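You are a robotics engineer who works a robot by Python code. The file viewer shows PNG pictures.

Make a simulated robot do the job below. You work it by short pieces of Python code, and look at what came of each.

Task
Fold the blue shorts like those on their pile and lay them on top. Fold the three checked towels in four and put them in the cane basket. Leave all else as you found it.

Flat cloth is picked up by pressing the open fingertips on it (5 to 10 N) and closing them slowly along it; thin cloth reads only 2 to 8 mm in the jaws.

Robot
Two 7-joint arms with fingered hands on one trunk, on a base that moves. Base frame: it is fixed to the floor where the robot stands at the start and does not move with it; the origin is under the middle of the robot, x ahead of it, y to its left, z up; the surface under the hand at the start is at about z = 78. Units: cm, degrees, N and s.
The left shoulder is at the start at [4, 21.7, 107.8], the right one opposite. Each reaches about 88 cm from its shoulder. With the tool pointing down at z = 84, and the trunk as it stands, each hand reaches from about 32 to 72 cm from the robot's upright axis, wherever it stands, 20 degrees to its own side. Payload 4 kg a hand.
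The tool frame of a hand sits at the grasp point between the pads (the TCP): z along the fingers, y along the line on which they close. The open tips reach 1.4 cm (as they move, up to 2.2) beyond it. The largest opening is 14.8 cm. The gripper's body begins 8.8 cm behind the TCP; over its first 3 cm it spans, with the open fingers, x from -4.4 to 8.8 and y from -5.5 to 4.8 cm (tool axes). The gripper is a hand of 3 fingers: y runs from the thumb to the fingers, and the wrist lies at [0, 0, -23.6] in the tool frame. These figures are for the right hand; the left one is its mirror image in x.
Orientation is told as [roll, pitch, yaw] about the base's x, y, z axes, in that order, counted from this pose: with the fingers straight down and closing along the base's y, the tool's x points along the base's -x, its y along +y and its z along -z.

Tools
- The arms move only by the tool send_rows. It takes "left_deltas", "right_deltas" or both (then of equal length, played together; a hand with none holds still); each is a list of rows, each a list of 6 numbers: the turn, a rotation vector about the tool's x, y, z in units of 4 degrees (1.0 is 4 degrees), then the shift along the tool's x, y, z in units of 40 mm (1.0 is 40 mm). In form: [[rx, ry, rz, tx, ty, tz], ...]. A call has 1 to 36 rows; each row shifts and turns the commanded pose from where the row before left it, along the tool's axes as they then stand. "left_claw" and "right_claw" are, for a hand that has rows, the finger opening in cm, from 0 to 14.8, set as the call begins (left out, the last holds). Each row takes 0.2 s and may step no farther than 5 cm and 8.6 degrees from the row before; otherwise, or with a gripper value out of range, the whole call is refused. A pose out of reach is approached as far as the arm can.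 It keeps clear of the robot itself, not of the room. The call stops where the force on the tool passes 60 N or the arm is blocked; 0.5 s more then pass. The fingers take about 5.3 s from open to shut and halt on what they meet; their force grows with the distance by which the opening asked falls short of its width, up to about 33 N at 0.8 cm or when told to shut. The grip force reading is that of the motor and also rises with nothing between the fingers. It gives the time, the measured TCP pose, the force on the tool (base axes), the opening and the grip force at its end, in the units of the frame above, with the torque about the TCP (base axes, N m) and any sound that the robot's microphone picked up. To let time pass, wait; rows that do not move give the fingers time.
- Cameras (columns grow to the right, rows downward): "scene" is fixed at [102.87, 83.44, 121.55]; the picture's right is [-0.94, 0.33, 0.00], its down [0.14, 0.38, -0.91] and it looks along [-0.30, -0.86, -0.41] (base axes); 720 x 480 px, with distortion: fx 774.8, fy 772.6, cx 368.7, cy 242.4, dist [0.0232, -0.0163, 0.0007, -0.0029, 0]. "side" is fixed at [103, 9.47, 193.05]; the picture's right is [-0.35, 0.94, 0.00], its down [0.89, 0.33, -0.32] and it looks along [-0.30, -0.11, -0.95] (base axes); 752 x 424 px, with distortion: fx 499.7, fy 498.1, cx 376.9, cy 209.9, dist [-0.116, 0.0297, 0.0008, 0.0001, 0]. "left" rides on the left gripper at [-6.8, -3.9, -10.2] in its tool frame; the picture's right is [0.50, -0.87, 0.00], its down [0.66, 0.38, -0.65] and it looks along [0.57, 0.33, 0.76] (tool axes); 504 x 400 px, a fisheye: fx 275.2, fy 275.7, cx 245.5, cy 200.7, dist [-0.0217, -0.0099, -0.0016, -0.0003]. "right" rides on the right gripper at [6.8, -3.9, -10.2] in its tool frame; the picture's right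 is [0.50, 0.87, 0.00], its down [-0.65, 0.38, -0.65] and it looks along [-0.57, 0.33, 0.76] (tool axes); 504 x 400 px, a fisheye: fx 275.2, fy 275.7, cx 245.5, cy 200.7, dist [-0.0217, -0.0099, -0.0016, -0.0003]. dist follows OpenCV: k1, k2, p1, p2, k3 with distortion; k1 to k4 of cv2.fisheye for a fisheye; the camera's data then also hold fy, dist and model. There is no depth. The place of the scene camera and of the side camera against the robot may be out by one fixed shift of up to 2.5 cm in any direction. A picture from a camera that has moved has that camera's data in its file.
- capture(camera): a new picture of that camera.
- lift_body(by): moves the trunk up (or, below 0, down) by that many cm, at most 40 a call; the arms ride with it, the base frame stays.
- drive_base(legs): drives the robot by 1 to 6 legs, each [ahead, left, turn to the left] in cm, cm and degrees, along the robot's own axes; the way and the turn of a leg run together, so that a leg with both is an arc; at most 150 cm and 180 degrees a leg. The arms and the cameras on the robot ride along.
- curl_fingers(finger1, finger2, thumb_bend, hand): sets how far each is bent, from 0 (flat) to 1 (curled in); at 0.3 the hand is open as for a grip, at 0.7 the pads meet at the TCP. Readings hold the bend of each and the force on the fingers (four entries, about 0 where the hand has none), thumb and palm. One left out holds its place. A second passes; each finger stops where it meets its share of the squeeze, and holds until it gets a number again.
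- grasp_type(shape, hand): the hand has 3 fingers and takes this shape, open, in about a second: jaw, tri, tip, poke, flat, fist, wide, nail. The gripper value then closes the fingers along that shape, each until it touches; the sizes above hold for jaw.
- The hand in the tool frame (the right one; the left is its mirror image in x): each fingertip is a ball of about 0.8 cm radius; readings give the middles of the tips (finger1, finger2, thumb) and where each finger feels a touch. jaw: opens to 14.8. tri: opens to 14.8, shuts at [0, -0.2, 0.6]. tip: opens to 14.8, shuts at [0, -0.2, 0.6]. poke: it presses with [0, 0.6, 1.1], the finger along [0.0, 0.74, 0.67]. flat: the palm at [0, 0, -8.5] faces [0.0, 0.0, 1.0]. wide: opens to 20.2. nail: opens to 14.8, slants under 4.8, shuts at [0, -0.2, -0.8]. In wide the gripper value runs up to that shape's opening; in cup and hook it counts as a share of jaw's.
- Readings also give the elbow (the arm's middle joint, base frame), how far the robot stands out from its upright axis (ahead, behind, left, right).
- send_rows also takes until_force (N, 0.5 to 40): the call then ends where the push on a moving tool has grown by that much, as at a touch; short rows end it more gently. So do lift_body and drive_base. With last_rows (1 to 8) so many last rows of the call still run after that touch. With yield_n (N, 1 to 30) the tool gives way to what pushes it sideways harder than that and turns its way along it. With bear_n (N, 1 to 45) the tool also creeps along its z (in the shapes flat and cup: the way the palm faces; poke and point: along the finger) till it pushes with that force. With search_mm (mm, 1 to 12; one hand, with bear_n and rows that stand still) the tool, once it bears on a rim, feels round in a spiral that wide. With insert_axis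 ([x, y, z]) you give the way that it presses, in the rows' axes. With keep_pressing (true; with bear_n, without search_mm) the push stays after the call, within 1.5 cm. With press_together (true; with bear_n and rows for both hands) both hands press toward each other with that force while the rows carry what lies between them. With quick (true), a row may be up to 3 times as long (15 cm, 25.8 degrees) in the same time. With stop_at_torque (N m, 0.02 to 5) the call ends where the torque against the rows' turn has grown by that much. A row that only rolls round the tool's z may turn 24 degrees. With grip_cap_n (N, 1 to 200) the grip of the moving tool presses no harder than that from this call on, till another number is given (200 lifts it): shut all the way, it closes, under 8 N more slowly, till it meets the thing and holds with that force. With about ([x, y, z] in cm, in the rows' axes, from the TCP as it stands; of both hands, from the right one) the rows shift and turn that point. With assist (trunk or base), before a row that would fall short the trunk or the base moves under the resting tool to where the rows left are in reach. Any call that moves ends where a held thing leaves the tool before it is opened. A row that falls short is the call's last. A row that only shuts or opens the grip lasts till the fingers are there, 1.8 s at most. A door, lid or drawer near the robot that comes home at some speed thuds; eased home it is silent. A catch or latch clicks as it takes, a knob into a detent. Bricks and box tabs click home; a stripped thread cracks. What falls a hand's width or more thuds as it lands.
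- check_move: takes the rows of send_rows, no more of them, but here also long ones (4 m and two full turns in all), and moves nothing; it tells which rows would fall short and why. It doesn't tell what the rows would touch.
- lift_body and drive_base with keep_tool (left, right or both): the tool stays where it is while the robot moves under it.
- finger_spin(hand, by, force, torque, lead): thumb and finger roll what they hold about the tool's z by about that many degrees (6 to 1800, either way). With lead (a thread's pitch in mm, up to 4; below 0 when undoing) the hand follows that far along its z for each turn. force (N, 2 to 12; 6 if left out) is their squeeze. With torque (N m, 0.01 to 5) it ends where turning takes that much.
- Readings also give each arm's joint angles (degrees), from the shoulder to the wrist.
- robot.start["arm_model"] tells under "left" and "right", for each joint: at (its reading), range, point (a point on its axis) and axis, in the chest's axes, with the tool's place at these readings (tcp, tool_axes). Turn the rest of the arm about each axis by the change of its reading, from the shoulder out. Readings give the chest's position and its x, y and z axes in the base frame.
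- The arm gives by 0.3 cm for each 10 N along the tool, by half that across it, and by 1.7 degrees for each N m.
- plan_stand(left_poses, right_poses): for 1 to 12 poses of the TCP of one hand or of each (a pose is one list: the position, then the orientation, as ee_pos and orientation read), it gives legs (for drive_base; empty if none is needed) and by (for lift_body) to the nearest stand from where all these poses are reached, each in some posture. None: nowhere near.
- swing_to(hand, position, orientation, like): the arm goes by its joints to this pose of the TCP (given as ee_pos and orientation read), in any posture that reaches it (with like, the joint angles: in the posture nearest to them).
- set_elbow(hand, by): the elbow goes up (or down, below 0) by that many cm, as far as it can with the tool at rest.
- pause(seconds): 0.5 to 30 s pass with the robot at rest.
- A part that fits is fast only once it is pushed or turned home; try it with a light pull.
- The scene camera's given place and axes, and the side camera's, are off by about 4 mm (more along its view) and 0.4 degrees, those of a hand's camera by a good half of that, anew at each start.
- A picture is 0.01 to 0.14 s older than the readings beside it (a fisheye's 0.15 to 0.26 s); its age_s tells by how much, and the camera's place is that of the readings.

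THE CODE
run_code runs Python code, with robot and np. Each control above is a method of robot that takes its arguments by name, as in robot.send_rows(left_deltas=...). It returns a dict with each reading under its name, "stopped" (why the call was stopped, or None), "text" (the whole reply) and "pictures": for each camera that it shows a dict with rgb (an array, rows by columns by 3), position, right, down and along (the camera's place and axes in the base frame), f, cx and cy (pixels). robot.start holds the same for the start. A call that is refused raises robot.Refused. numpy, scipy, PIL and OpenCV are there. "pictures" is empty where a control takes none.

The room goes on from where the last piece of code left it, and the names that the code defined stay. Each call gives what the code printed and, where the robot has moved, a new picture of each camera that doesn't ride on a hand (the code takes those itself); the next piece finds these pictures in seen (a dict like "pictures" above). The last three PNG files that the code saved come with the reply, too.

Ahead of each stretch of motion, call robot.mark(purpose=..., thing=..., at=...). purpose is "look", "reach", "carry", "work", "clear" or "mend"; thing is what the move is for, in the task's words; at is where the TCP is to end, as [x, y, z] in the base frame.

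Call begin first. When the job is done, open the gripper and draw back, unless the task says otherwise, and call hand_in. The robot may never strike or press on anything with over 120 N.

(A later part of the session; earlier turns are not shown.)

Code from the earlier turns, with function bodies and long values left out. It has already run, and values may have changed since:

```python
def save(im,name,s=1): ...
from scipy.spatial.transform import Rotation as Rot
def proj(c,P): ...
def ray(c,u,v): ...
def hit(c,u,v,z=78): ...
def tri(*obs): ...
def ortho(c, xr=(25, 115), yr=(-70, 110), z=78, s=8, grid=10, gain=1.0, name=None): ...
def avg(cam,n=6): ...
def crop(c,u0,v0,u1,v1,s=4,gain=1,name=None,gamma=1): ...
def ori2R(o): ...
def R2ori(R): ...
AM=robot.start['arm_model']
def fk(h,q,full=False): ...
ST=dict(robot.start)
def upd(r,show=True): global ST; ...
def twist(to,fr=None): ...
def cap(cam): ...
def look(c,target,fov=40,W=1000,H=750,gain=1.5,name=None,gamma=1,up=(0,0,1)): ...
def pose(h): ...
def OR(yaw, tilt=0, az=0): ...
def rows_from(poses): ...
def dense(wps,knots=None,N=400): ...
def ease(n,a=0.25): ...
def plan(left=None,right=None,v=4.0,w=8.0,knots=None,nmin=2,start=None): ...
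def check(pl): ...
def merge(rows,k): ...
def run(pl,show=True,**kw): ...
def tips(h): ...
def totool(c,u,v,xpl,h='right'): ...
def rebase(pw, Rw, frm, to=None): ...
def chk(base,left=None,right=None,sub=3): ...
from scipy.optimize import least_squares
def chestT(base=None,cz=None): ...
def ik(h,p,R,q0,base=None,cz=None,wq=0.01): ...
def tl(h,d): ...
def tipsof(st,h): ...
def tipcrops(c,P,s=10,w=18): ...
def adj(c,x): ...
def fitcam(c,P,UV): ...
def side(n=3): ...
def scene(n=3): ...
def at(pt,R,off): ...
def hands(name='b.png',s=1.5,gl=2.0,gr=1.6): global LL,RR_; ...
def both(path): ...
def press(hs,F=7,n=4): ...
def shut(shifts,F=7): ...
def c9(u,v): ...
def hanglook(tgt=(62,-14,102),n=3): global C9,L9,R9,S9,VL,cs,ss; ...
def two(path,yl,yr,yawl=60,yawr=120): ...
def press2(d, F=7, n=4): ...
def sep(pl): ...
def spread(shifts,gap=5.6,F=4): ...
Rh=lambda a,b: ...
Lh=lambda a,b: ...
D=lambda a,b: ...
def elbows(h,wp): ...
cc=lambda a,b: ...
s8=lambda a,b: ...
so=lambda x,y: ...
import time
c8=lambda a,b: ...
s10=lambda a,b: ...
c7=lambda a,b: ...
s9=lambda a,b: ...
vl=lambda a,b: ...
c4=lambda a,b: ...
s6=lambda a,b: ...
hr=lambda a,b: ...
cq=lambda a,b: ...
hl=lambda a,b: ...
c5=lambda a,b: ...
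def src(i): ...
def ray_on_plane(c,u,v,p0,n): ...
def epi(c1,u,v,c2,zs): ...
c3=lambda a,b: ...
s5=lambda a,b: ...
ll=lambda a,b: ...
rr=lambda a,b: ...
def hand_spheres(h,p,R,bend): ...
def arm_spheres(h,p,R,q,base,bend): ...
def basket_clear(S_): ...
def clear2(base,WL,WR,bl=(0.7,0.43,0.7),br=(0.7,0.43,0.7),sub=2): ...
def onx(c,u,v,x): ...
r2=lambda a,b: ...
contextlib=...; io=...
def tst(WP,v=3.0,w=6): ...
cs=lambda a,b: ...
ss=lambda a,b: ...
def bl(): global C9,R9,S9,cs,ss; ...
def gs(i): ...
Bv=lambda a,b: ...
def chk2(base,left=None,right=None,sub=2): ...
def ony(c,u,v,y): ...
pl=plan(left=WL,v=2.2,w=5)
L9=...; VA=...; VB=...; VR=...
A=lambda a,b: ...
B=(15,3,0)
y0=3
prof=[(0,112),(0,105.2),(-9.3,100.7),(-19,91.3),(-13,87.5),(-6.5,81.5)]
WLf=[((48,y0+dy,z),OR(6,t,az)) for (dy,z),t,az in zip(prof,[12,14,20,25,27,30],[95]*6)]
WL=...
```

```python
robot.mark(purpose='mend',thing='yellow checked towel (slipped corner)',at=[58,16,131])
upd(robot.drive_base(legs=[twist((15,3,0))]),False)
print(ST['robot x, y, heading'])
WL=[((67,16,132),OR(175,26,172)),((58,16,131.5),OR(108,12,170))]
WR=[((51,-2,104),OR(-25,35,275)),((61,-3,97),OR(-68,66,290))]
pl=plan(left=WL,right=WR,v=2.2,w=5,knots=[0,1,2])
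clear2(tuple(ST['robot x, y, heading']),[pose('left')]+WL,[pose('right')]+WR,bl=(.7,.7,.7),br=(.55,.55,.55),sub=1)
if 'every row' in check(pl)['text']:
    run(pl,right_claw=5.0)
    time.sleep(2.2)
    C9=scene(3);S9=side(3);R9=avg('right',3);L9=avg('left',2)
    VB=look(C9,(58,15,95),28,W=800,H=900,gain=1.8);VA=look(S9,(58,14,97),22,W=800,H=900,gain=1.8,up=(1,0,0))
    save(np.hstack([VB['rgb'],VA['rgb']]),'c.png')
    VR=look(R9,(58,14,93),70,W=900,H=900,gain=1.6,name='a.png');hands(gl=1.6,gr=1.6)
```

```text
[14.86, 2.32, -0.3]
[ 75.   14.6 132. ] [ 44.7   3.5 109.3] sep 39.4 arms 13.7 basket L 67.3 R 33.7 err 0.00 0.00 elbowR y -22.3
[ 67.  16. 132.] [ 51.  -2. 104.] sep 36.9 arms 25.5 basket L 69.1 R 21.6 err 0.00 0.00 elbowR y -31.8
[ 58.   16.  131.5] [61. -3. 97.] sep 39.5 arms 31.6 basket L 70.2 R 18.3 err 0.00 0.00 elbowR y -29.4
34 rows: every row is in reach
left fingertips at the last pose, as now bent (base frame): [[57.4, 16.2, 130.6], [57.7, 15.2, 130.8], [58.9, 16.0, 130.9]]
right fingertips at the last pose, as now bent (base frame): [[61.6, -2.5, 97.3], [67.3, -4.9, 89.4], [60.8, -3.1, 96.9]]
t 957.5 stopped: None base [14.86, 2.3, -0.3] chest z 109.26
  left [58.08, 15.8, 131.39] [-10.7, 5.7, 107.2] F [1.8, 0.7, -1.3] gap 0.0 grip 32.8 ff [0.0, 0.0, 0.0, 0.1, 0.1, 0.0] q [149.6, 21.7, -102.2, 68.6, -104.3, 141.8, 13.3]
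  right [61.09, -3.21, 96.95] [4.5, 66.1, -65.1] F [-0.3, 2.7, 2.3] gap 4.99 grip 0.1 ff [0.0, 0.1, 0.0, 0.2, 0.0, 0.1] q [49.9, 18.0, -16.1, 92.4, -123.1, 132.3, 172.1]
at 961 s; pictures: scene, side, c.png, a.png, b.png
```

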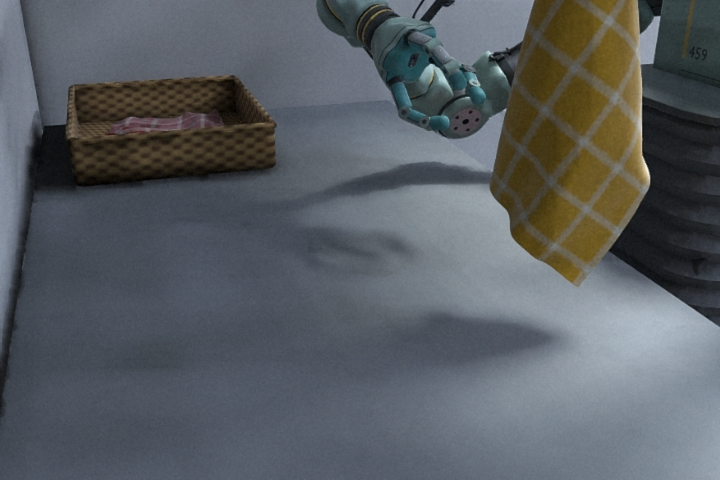

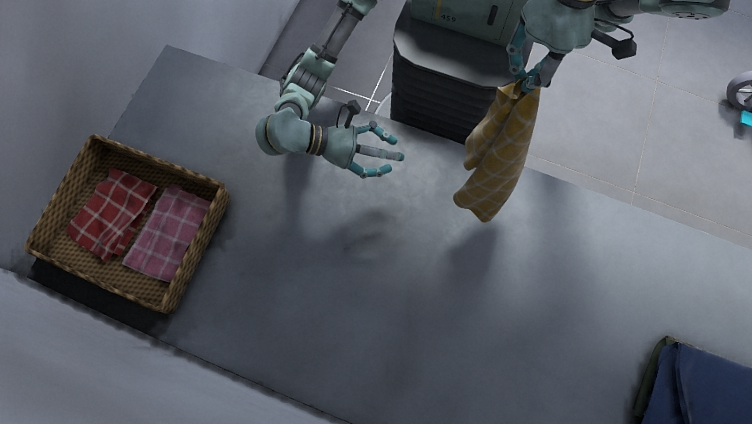

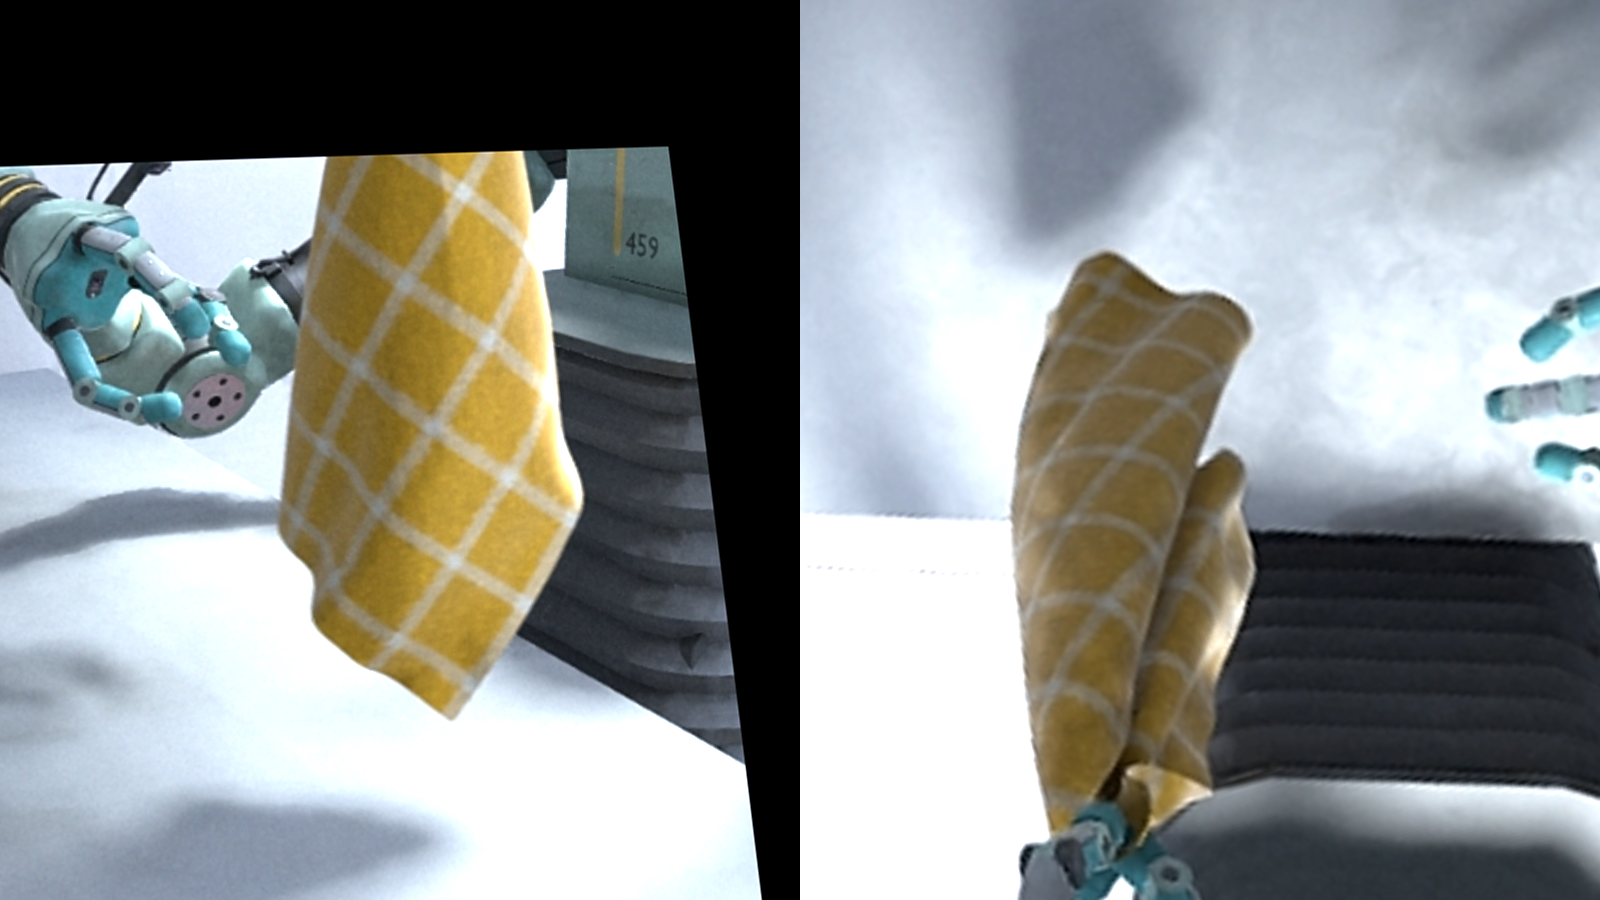

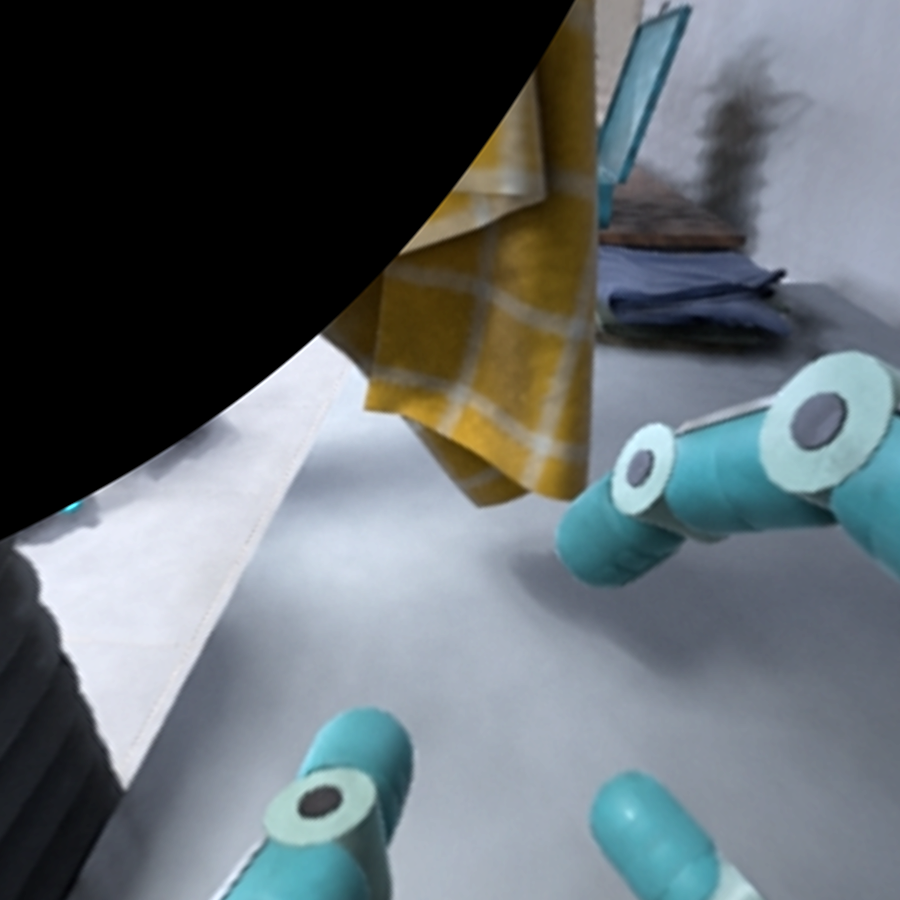

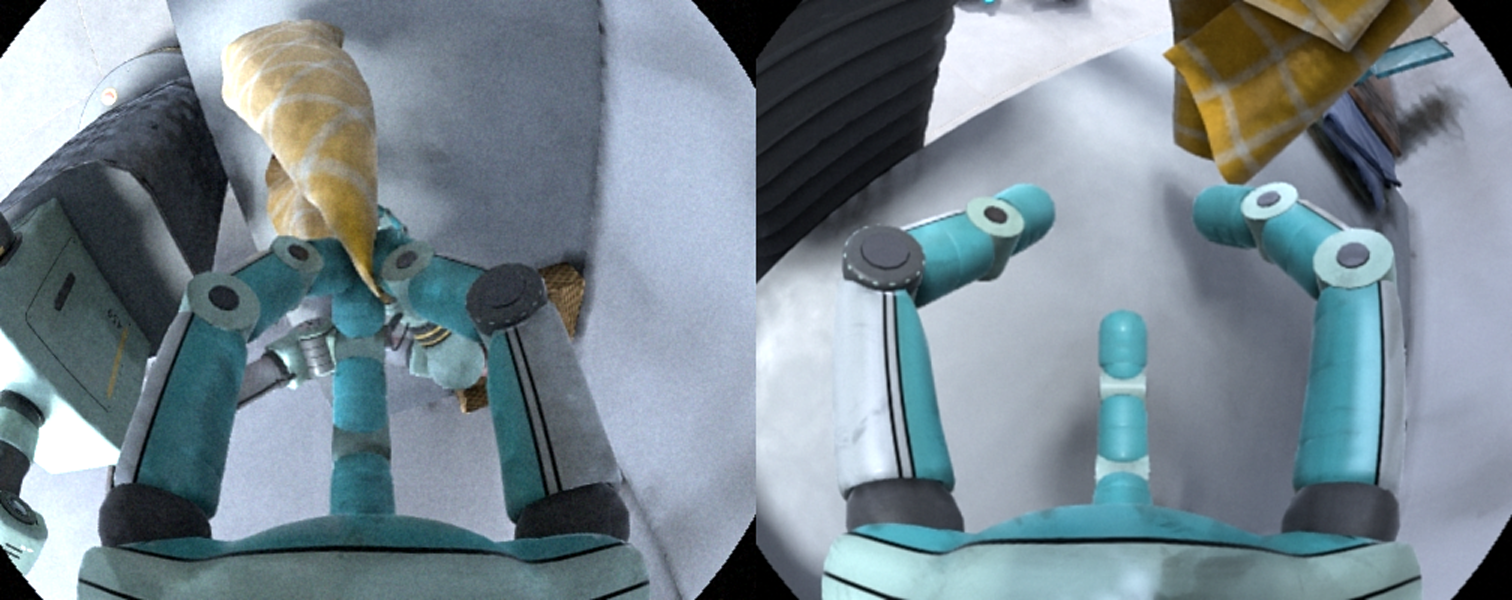

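```python
time.sleep(2.2)
C9=scene(3);S9=side(3);R9=avg('right',3);L9=avg('left',3)
VB=look(C9,(58,15,95),28,W=800,H=900,gain=1.8);VA=look(S9,(58,14,97),22,W=800,H=900,gain=1.8,up=(1,0,0))
save(np.hstack([VB['rgb'],VA['rgb']]),'c.png')
VR=look(R9,(58,14,93),70,W=900,H=900,gain=1.6,name='a.png')
VL=look(L9,(58,14,93),40,W=900,H=900,gain=1.4,name='b.png',up=(1,0,0))
print(ST['right_elbow'],R9['position'])
```

```text
[47.5, -30.1, 89.0] [ 59.43 -10.87 107.19]
at 961 s; pictures: c.png, a.png, b.png
```

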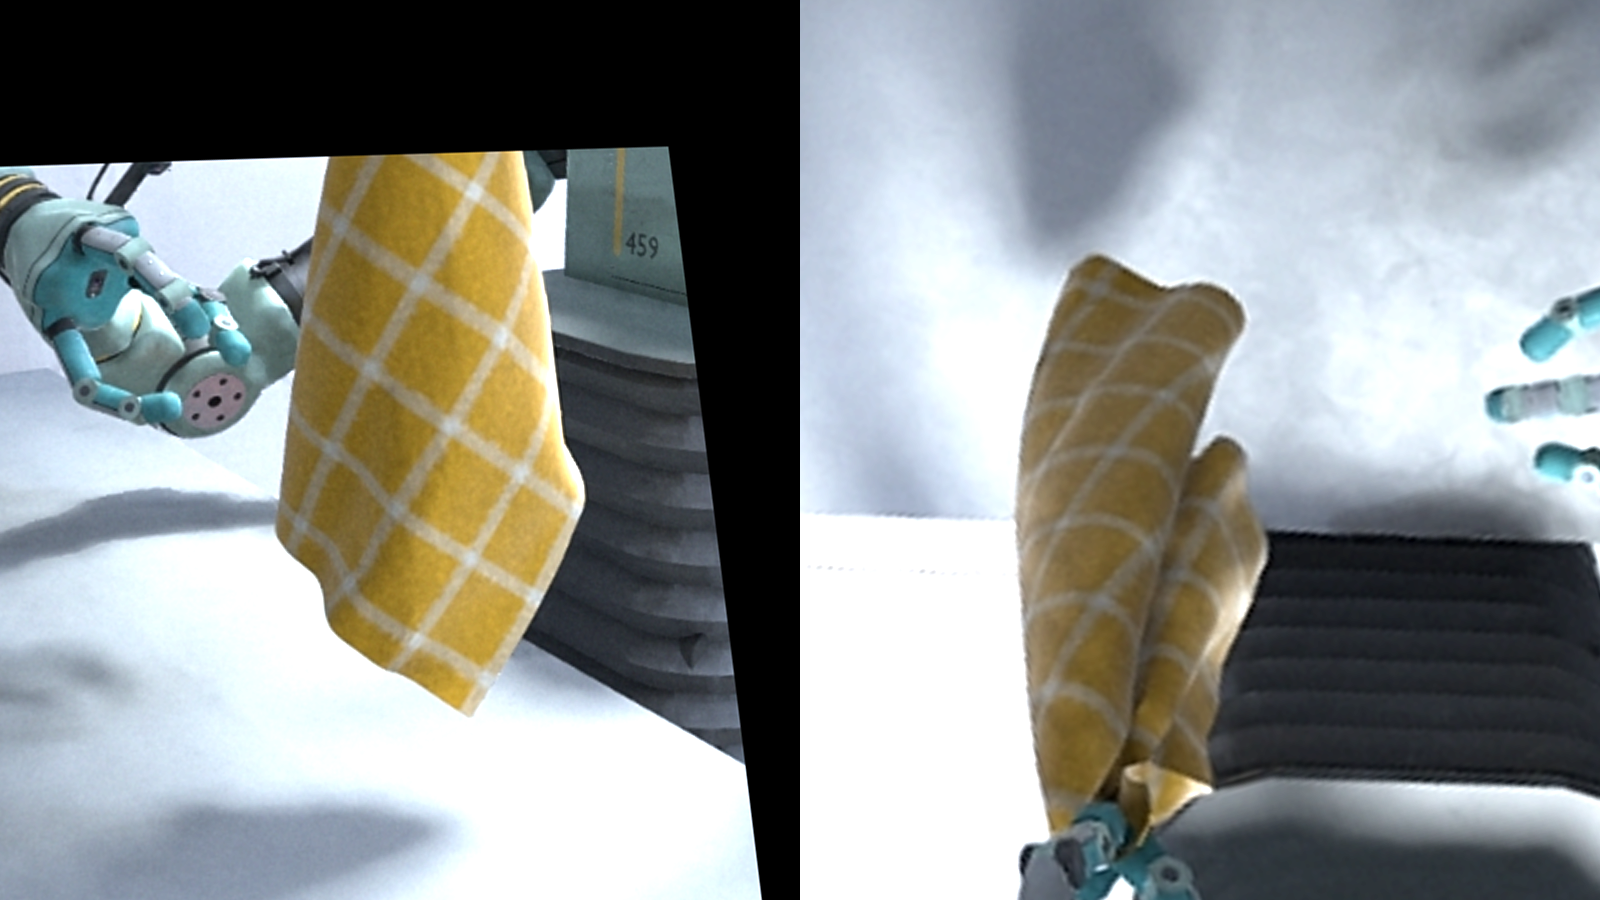

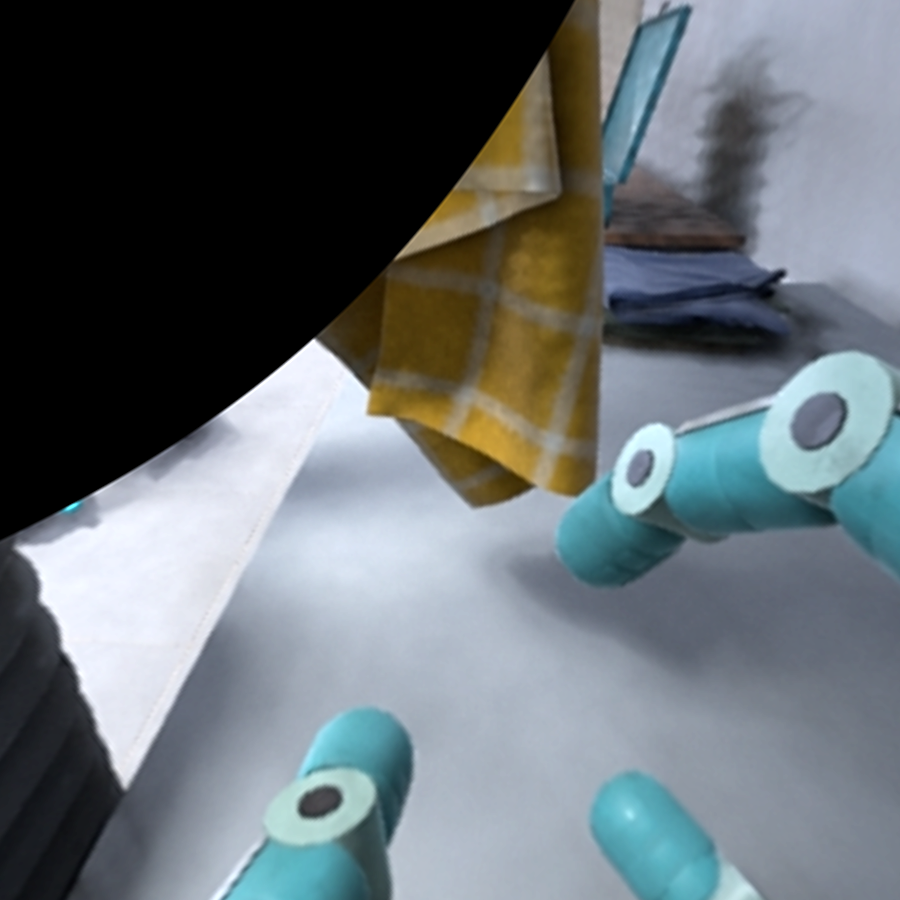

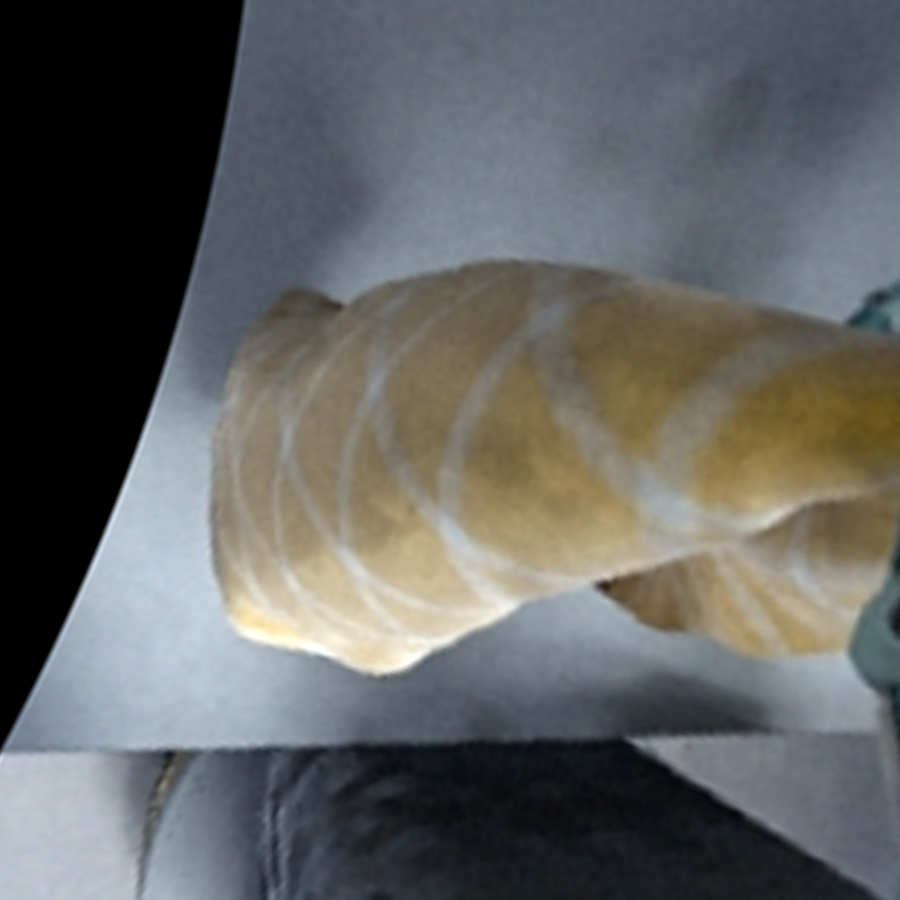

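```python
A=lambda a,b:(VA,a-800,b)
print('fold',tri((VR,582,497),A(1235,300)),tri((VR,582,497),(VB,277,535)))
print('Y1',tri((VR,473,507),(VB,472,716)))
print('Y4 bulge',tri((VR,560,195),A(1228,437)))
print('far bulge',tri((VB,585,500),(VL,235,625)))
for z in (90.5,91.5,92.5,93.5): print(z,'Y2',hit(VR,368,415,z).round(1),'s1',hit(VR,452,432,z-0.3).round(1),'s2',hit(VR,540,487,z-1.2).round(1))
```

```text
fold (array([63.99, 12.51, 91.58]), [0.21533831934489536, 0.21533831934490785]) (array([64.27, 13.24, 91.03]), [0.358437732922494, 0.35843773292249637])
Y1 (array([59.09, 23.53, 83.23]), [0.17785233806466838, 0.1778523380646701])
Y4 bulge (array([ 61.89,  12.34, 103.9 ]), [0.10076544292204395, 0.10076544292202871])
far bulge (array([51.26, 22.44, 93.  ]), [0.03177849427943548, 0.031778494279427465])
90.5 Y2 [52.8 22.2 90.5] s1 [57.7 21.  90.2] s2 [62.4 16.9 89.3]
91.5 Y2 [53.2 20.2 91.5] s1 [57.8 19.1 91.2] s2 [62.3 15.4 90.3]
92.5 Y2 [53.6 18.2 92.5] s1 [57.9 17.2 92.2] s2 [62.1 13.8 91.3]
93.5 Y2 [54.  16.3 93.5] s1 [58.  15.3 93.2] s2 [61.9 12.3 92.3]
at 961 s; pictures: none, as the robot has not moved
```

```python
WL=[((61,15,131.5),OR(126,12,170)),((64,14,131.5),OR(143,12,170))]
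WR=[((59,0,96),OR(-30,72,266)),((57.6,5.3,94.5),OR(8,86,240))]
pl=plan(left=WL,right=WR,v=1.2,w=4,knots=[0,1,2])
c=check(pl);elbows('right',WR)
if 'every row' in c['text']:
    robot.mark(purpose='mend',thing='yellow checked towel (slipped corner)',at=[62.6,14,95])
    run(pl,right_claw=4.8);print(ST['right_elbow'])
    time.sleep(2.2)
    def lk3(tgt):
        global C9,S9,R9,VB,VA,VR
        C9=scene(3);S9=side(3);R9=avg('right',3)
        VB=look(C9,tgt,28,W=800,H=900,gain=1.6);VA=look(S9,tgt,22,W=800,H=900,gain=1.6,up=(1,0,0))
        save(np.hstack([VB['rgb'],VA['rgb']]),'c.png')
        VR=look(R9,tgt,75,W=1000,H=1000,gain=1.6,name='a.png')
    lk3((62.6,14,95))
```

```text
40 rows: every row is in reach
left fingertips at the last pose, as now bent (base frame): [[63.4, 13.6, 130.7], [64.2, 13.3, 130.9], [64.6, 14.6, 130.9]]
right fingertips at the last pose, as now bent (base frame): [[55.1, 7.5, 94.0], [59.0, 5.5, 97.4], [59.6, 4.7, 91.8]]
[59  0 96] err 0.00 elbow [ 41.  -28.8  81.7]
[57.6  5.3 94.5] err 0.00 elbow [ 30.8 -26.1  75.3]
t 966.1 stopped: stopped in row 18 (right hand): the arm was blocked (forearm on something outside); the commanded pose is now the measured one base [14.86, 2.3, -0.3] chest z 109.32
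  left [60.17, 15.25, 131.56] [-9.2, 7.7, 120.9] F [0.8, 1.8, -3.2] gap 0.0 grip 33.2 ff [0.0, 0.0, 0.0, 0.0, 0.0, 0.1] q [148.2, 18.7, -103.7, 62.8, -106.1, 142.6, 22.7]
  right [59.68, -1.16, 98.1] [62.0, 36.5, -17.2] F [-0.2, 2.3, 2.3] gap 4.81 grip 0.0 ff [0.1, 0.1, 0.0, 0.0, 0.1, 0.0] q [41.0, 17.0, -9.9, 114.3, -126.4, 115.8, 154.2]
[44.2, -29.8, 84.9]
at 969 s; hardest press of base, trunk or arm so far: 61 N; pictures: scene, side, c.png, a.png
```

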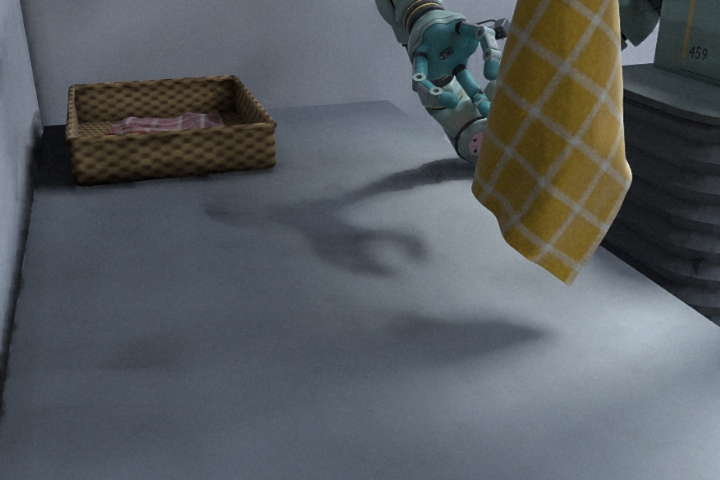

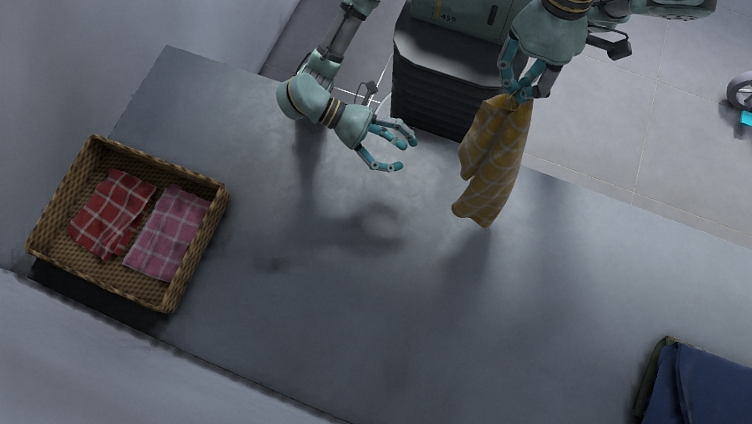

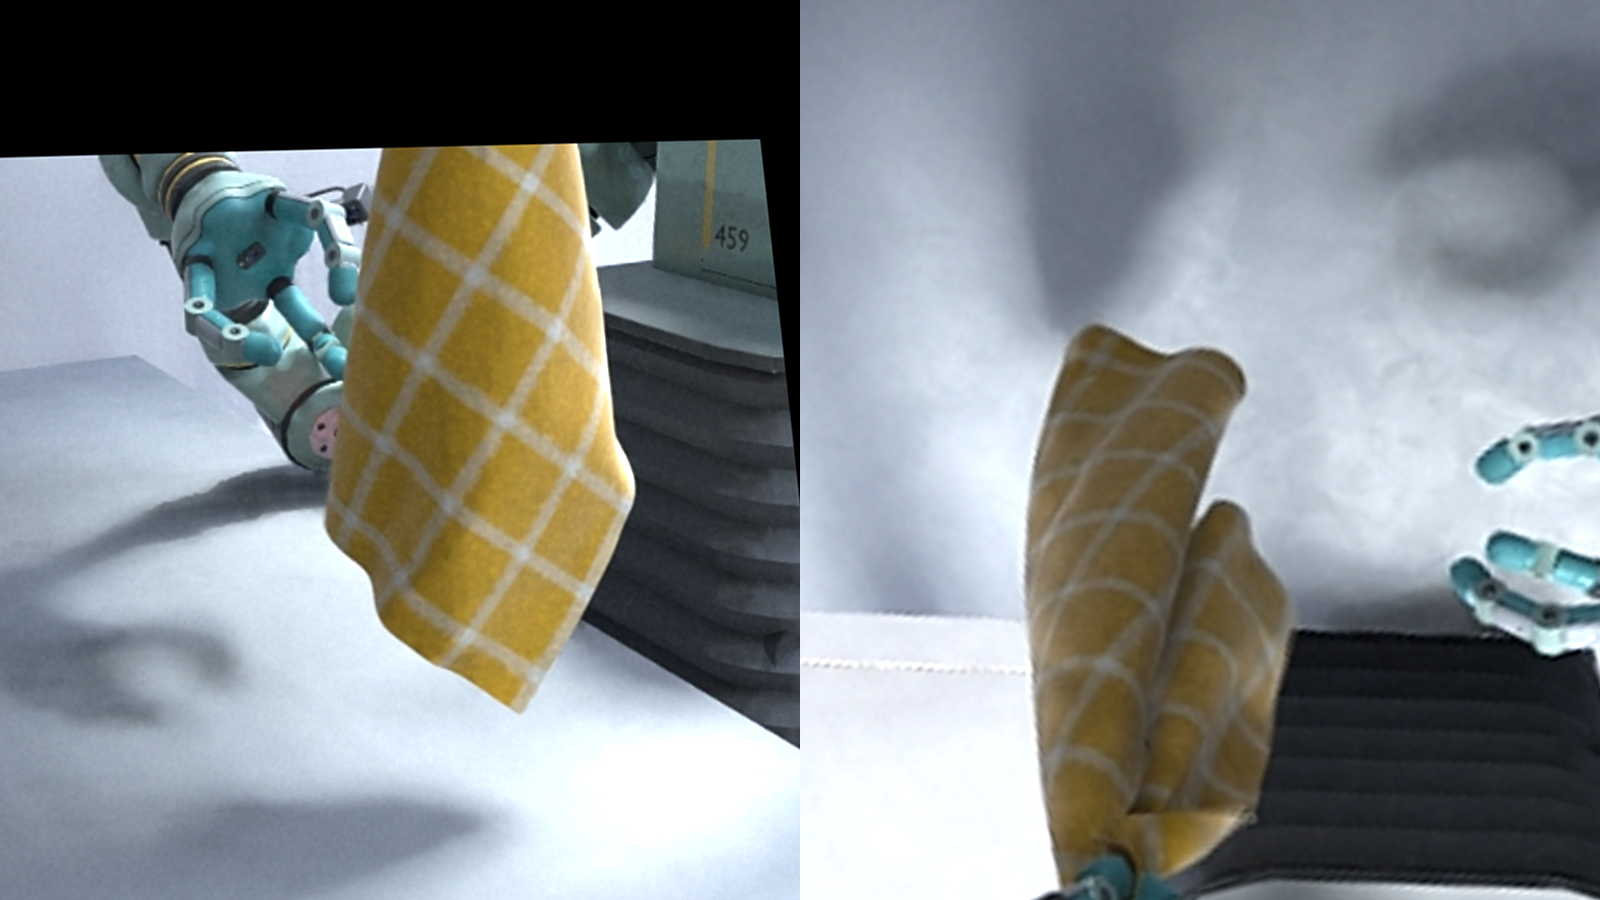

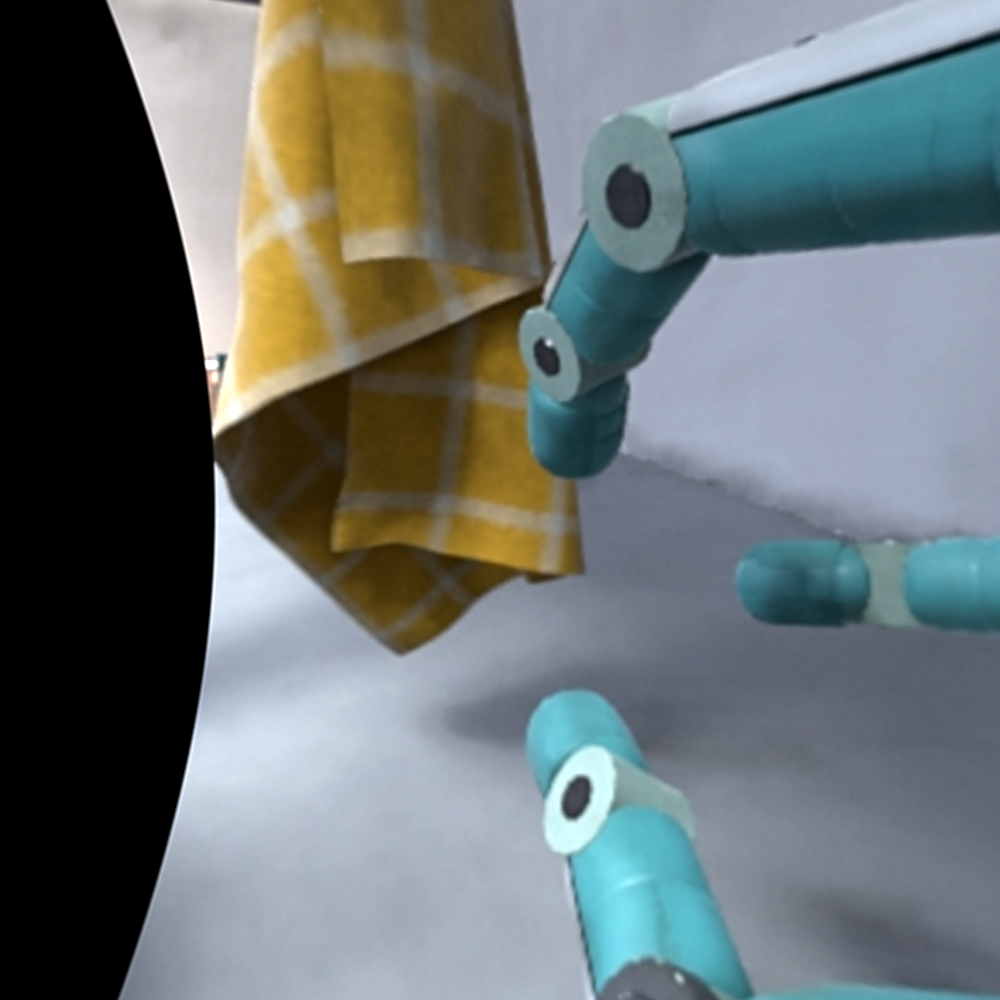

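```python
def ike(h,p,R,ez,q0,base=None):
    c,Rc=chestT(base,None);pl=Rc.T@(np.array(p,float)-c);Rl=Rc.T@R
    rg=np.array(AM[h]['range']).astype(float);rg[6]=[-400,400]
    def f(q):
        P,RR,pts,axs=fk(h,q,True);return np.r_[P-pl,20*Rot.from_matrix(RR@Rl.T).as_rotvec(),0.3*((Rc@pts[3]+c)[2]-ez),0.0005*(q-q0)]
    s=least_squares(f,np.clip(q0,rg[:,0]+.1,rg[:,1]-.1),bounds=(rg[:,0],rg[:,1]))
    P,RR,pts,axs=fk(h,s.x,True);return s.x,float(np.linalg.norm(s.fun[:6])),Rc@pts[3]+c
q=np.array(ST['right_joint angles'],float)
for nm,(p,R) in dict(now=pose('right'),pre=((57.6,5.3,94.5),OR(8,86,240)),pre120=((57.6,5.3,94.5),OR(128,86,240)),at=((62.6,14,94.5),OR(8,86,240))).items():
    qq=q.copy()
    for ez in (85,92,100,108,116,124):
        qq,e,el=ike('right',p,R,ez,qq);print(nm,ez,'err %.2f'%e,qq.round(0),el.round(1))
```

```text
now 85 err 0.00 [  41.   17.  -11.  113. -126.  115.  154.] [ 44.1 -30.   85. ]
now 92 err 0.00 [ 50.  37. -35. 113. -98.  79. 165.] [ 43.6 -40.1  92. ]
now 100 err 0.00 [ 66.  47. -61. 113. -77.  56. 164.] [ 43.7 -44.7 100. ]
now 108 err 0.00 [ 87.  51. -90. 113. -52.  40. 152.] [ 44.1 -46.  108. ]
now 116 err 0.00 [ 107.   47. -119.  113.  -14.   31.  122.] [ 44.7 -44.7 116. ]
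now 124 err 0.00 [ 123.   36. -145.  113.   28.   38.   81.] [ 45.5 -39.9 124. ]
pre 85 err 0.01 [  34.   36.  -52.  137. -164.   41.  158.] [ 37.6 -39.3  85. ]
pre 92 err 1.05 [  43.   41.  -61.  135. -164.   35.  168.] [ 39.7 -41.6  88.9]
pre 100 err 2.23 [  53.   44.  -70.  134. -164.   30.  177.] [ 41.8 -43.2  93.4]
pre 108 err 3.41 [  64.   46.  -80.  133. -164.   27.  185.] [ 43.5 -44.   97.7]
pre 116 err 4.60 [  74.   47.  -89.  133. -164.   25.  192.] [ 44.9 -44.3 102.1]
pre 124 err 5.78 [  85.   46.  -98.  132. -164.   23.  199.] [ 45.9 -44.  106.5]
pre120 85 err 0.65 [  10.  -23.    8.  135. -164.  115.  301.] [27.9 -5.6 76.7]
pre120 92 err 0.80 [  11.  -23.    8.  135. -164.  116.  300.] [28.3 -5.7 76.8]
pre120 100 err 1.03 [  12.  -23.    9.  134. -164.  117.  300.] [28.8 -5.7 76.9]
pre120 108 err 1.32 [  13.  -23.    9.  134. -164.  118.  299.] [29.3 -5.7 77.1]
pre120 116 err 1.65 [  14.  -23.   10.  133. -164.  120.  299.] [29.8 -5.7 77.2]
pre120 124 err 2.00 [  15.  -23.   11.  132. -164.  121.  298.] [30.3 -5.8 77.4]
at 85 err 0.37 [  41.   21.  -56.  122. -164.   43.  153.] [ 43.  -30.3  84.1]
at 92 err 1.38 [  50.   25.  -65.  120. -164.   37.  165.] [ 45.7 -32.9  88.4]
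at 100 err 2.54 [  60.   29.  -74.  119. -164.   32.  176.] [ 48.1 -34.5  93.2]
at 108 err 3.70 [  69.   30.  -83.  119. -164.   29.  186.] [ 49.9 -35.3  98. ]
at 116 err 4.86 [  78.   30.  -91.  118. -164.   27.  194.] [ 51.2 -35.3 102.7]
at 124 err 6.01 [  87.   29.  -98.  118. -164.   26.  202.] [ 52.1 -34.8 107.4]
at 969 s; hardest press of base, trunk or arm so far: 61 N; pictures: none, as the robot has not moved
```

```python
rg=np.array(AM['right']['range'])
q0=np.array([87,35,-85,95,-100,90,60.])
for P in [(62,14,94.5),(72,14,94.5)]:
  for t in (68,78,88):
    for a in (230,250,270,290,310):
        row=''
        for ez in (102,112):
            qq,e,el=ike('right',P,OR(a-112,t,a),ez,q0)
            row+='| ez %d err %.2f q %s '%(el[2],e,qq.round(0).astype(int))
        print(P[0],t,a,row)
```

```text
62 68 230 | ez 101 err 2.82 q [  75   23  -81  125 -164   65   61] | ez 109 err 3.24 q [  91   22  -96  124 -164   58   79] 
62 68 250 | ez 101 err 0.00 q [  77   28  -86  119 -147   38   52] | ez 110 err 0.40 q [  94   27 -106  119 -164   25   86] 
62 68 270 | ez 101 err 0.00 q [ 77  27 -83 103 -80  35 -19] | ez 111 err 0.00 q [  96   25 -110  103  -21   15  -58] 
62 68 290 | ez 101 err 0.00 q [ 77  20 -80  83 -61  64 -63] | ez 111 err 0.00 q [  96   18 -112   83  -18   53  -88] 
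62 68 310 | ez 101 err 0.00 q [ 77   6 -73  55 -75 104 -94] | ez 111 err 0.00 q [  97    4 -121   55  -23   93 -114] 
62 78 230 | ez 96 err 4.48 q [  67   26  -75  124 -164   53   56] | ez 104 err 5.41 q [  82   26  -89  123 -164   50   72] 
62 78 250 | ez 100 err 0.44 q [  75   30  -90  119 -164   25   71] | ez 106 err 1.90 q [  85   30  -99  117 -164   20   81] 
62 78 270 | ez 101 err 0.00 q [ 77  29 -90 102 -45  21 -49] | ez 111 err 0.00 q [  97   24 -119  102   41   23 -125] 
62 78 290 | ez 101 err 0.00 q [ 78  21 -88  80 -39  59 -80] | ez 111 err 0.00 q [  97   16 -122   80    5   59 -111] 
62 78 310 | ez 101 err 0.00 q [  78    6  -84   50  -57  104 -104] | ez 111 err 0.00 q [  98   -3 -143   50   -1  107 -134] 
62 88 230 | ez 90 err 5.18 q [  54   27  -66  122 -164   41   48] | ez 97 err 6.68 q [  69   29  -80  121 -164   39   63] 
62 88 250 | ez 96 err 1.54 q [  66   31  -83  115 -164   15   68] | ez 100 err 3.03 q [  75   31  -91  114 -164   12   76] 
62 88 270 | ez 101 err 0.00 q [  78   29  -99  100   12   23 -107] | ez 111 err 0.00 q [  97   21 -129  100   57   43 -151] 
62 88 290 | ez 101 err 0.00 q [ 79  20 -97  77 -17  61 -99] | ez 111 err 0.00 q [  97   11 -134   77   23   73 -132] 
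62 88 310 | ez 101 err 0.00 q [  79    4  -98   44  -38  108 -116] | ez 109 err 0.45 q [  94   -4 -147   48    5  115 -141] 
72 68 230 | ez 101 err 0.31 q [  77   21  -84  108 -164   51   64] | ez 110 err 1.21 q [  92   21 -102  107 -164   41   85] 
72 68 250 | ez 101 err 0.00 q [  77   24  -82   96 -111   30   16] | ez 111 err 0.00 q [  96   22 -110   96 -119    5   53] 
72 68 270 | ez 101 err 0.00 q [ 77  19 -78  76 -66  51 -49] | ez 111 err 0.00 q [  96   17 -114   76   -9   38  -80] 
72 68 290 | ez 101 err 0.00 q [ 76   4 -64  42 -80  96 -87] | ez 111 err 0.00 q [  97    0 -136   42   -1   87 -111] 
72 68 310 | ez 104 err 3.36 q [  77  -13   -6   17 -164  140 -128] | ez 108 err 3.39 q [  92   -9 -147   18  -11  119 -129] 
72 78 230 | ez 98 err 2.11 q [  71   23  -79  106 -164   40   62] | ez 105 err 3.28 q [  84   24  -93  106 -164   35   78] 
72 78 250 | ez 101 err 0.00 q [  78   26  -90   96 -109    9   25] | ez 111 err 0.00 q [  97   21 -119   96  -73  -18   19] 
72 78 270 | ez 101 err 0.00 q [ 78  20 -87  74 -36  43 -70] | ez 111 err 0.00 q [  97   15 -124   74   23   45 -111] 
72 78 290 | ez 101 err 0.00 q [ 77   4 -78  37 -56  94 -97] | ez 110 err 0.35 q [  96   -2 -147   41   15   95 -123] 
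72 78 310 | ez 103 err 3.99 q [  76  -12   -6   14 -155  139 -128] | ez 106 err 4.11 q [  90   -8 -147   19   -4  121 -131] 
72 88 230 | ez 93 err 3.16 q [  61   23  -71  104 -164   29   57] | ez 99 err 4.64 q [  73   25  -83  103 -164   26   70] 
72 88 250 | ez 101 err 0.00 q [ 78  25 -99  94 -95 -12  21] | ez 111 err 0.00 q [  97   17 -130   94  -70  -41   30] 
72 88 270 | ez 101 err 0.00 q [ 78  20 -96  72  -5  45 -98] | ez 111 err 0.00 q [  98   10 -138   72   44   63 -135] 
72 88 290 | ez 101 err 0.00 q [  79    2 -100   29  -27   99 -113] | ez 108 err 0.90 q [  92   -1 -147   40   21   99 -129] 
72 88 310 | ez 102 err 4.61 q [  76   -7  -60   11  -86  129 -124] | ez 104 err 4.79 q [  87   -7 -147   20    2  123 -133]
at 969 s; hardest press of base, trunk or arm so far: 61 N; pictures: none, as the robot has not moved
```

```python
robot.mark(purpose='mend',thing='right elbow, clear of the table',at=[59.7,-1.2,98.1])
r=upd(robot.set_elbow(hand='right',by=20));print(ST['right_elbow'])
```

```text
t 971.9 stopped: None base [14.86, 2.3, -0.3] chest z 109.26
  left [60.18, 15.15, 131.56] [-9.2, 7.6, 120.9] F [0.7, 0.5, -1.5] gap 0.0 grip 33.2 ff [0.1, 0.0, 0.1, 0.0, 0.1, 0.0] q [148.2, 18.5, -103.8, 62.5, -106.2, 142.8, 22.4]
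  right [59.69, -1.24, 98.09] [62.1, 36.6, -17.1] F [0.1, 2.9, 2.6] gap 4.81 grip 0.1 ff [0.1, 0.0, 0.1, 0.0, 0.0, 0.0] q [79.1, 50.8, -79.2, 114.2, -62.5, 44.8, 159.2]
[43.8, -46.1, 105.1]
at 972 s; hardest press of base, trunk or arm so far: 61 N; pictures: scene, side
```

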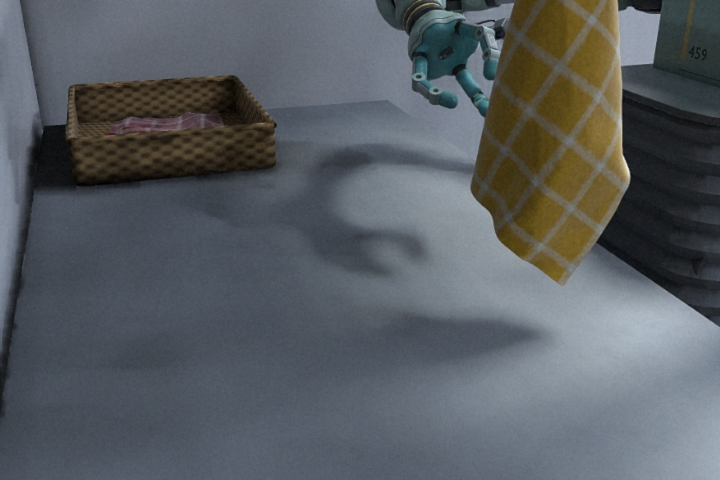

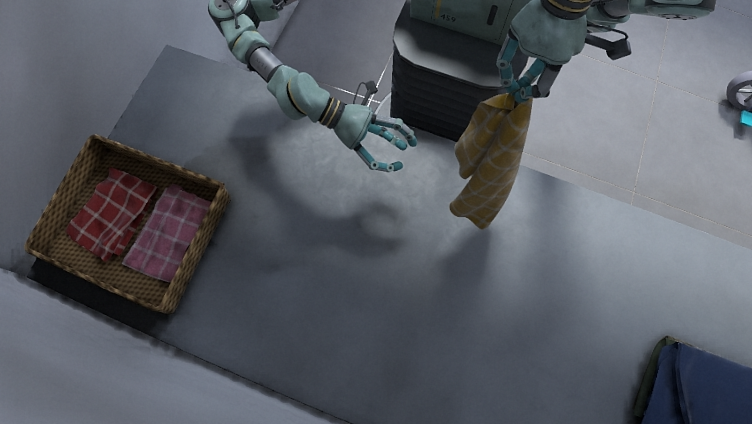

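```python
def poses_of(h,rows):
    p,R=pose(h);out=[]
    for r_ in rows:
        r_=np.array(r_,float);p=p+R@(r_[3:]*4);R=R@Rot.from_rotvec(np.radians(r_[:3]*4)).as_matrix();out.append((p,R))
    return out
def elb(pl,zmin=92,show=True):
    ok=True
    for h in ('left','right'):
        if h+'_deltas' not in pl: continue
        q=np.array(ST[h+'_joint angles']);E=[]
        for p,R in poses_of(h,pl[h+'_deltas']):
            q,e,pts=ik(h,p,R,q);E.append(pts[3])
        E=np.array(E);over=E[E[:,0]>34]
        m=over[:,2].min() if len(over) else 999
        if show: print(h,'elbow end',E[-1].round(1),'lowest over table %.1f'%m,'q',q.round(0))
        ok=ok and m>=zmin
    return ok
def safe(pl,zmin=92):
    b=io.StringIO()
    with contextlib.redirect_stdout(b): t=check(pl)['text']
    print(t.splitlines()[0][:200]);return ('every row' in t) and elb(pl,zmin)
WL=[((61,14.5,131.5),OR(153,12,170)),((62,14,131.5),OR(185,12,170))]
WR=[((62,0,96.5),OR(12,74,281)),((64.5,1.5,95.5),OR(58,80,290))]
pl=plan(left=WL,right=WR,v=1.2,w=4,knots=[0,1,2])
if safe(pl,97):
    robot.mark(purpose='mend',thing='yellow checked towel (slipped corner)',at=[61,12,95])
    run(pl);print(ST['right_elbow'])
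    time.sleep(2.2)
    lk3((61,13,95))
```

```text
every row is in reach
left elbow end [ 40.8  30.4 138.1] lowest over table 138.1 q [ 144.   15. -100.   56. -115.  147.   81.]
right elbow end [ 49.3 -35.7  97. ] lowest over table 97.0 q [ 66.  30. -63.  77. -62.  86.  39.]
at 974 s; hardest press of base, trunk or arm so far: 61 N; pictures: scene, side
```

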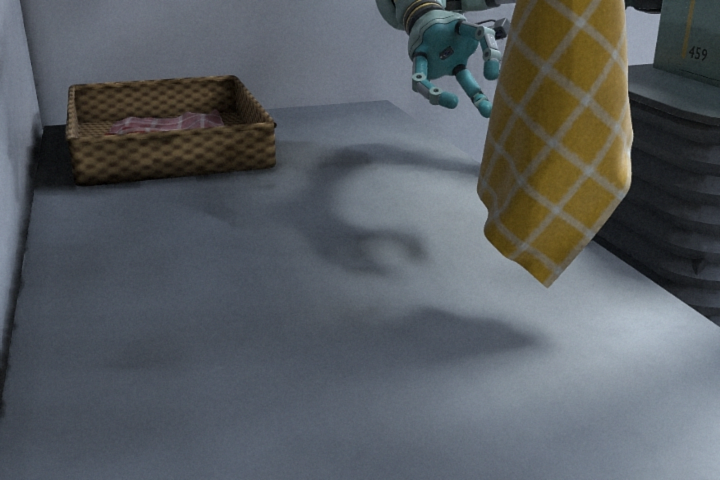

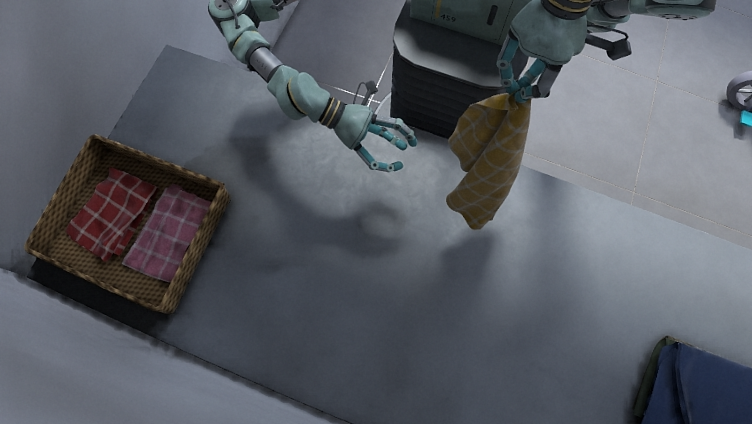

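```python
pl=plan(left=WL,right=WR,v=1.2,w=4,knots=[0,1,2])
if safe(pl,93):
    robot.mark(purpose='mend',thing='yellow checked towel (slipped corner)',at=[61,12,95])
    run(pl);print(ST['right_elbow'])
    time.sleep(2.2)
    lk3((61,13,95))
```

```text
every row is in reach
left elbow end [ 40.8  30.4 138.1] lowest over table 138.1 q [ 144.   15. -100.   56. -115.  147.   81.]
right elbow end [ 49.3 -35.7  97. ] lowest over table 97.0 q [ 66.  30. -63.  77. -62.  86.  39.]
t 982.8 stopped: None base [14.86, 2.3, -0.3] chest z 109.26
  left [62.04, 14.04, 131.5] [3.1, 11.4, -175.1] F [0.6, 1.0, -1.2] gap 0.0 grip 33.3 ff [0.1, 0.0, 0.0, 0.1, 0.1, 0.0] q [144.8, 15.8, -100.2, 57.0, -112.8, 146.7, 81.5]
  right [64.52, 1.53, 95.49] [77.4, -37.3, 27.7] F [-0.1, 2.7, 2.3] gap 4.81 grip 0.0 ff [0.0, 0.0, 0.0, 0.1, 0.0, 0.0] q [65.4, 30.9, -62.8, 78.6, -61.9, 84.9, 39.9]
[49.2, -36.1, 96.9]
at 986 s; hardest press of base, trunk or arm so far: 61 N; pictures: scene, side, c.png, a.png
```

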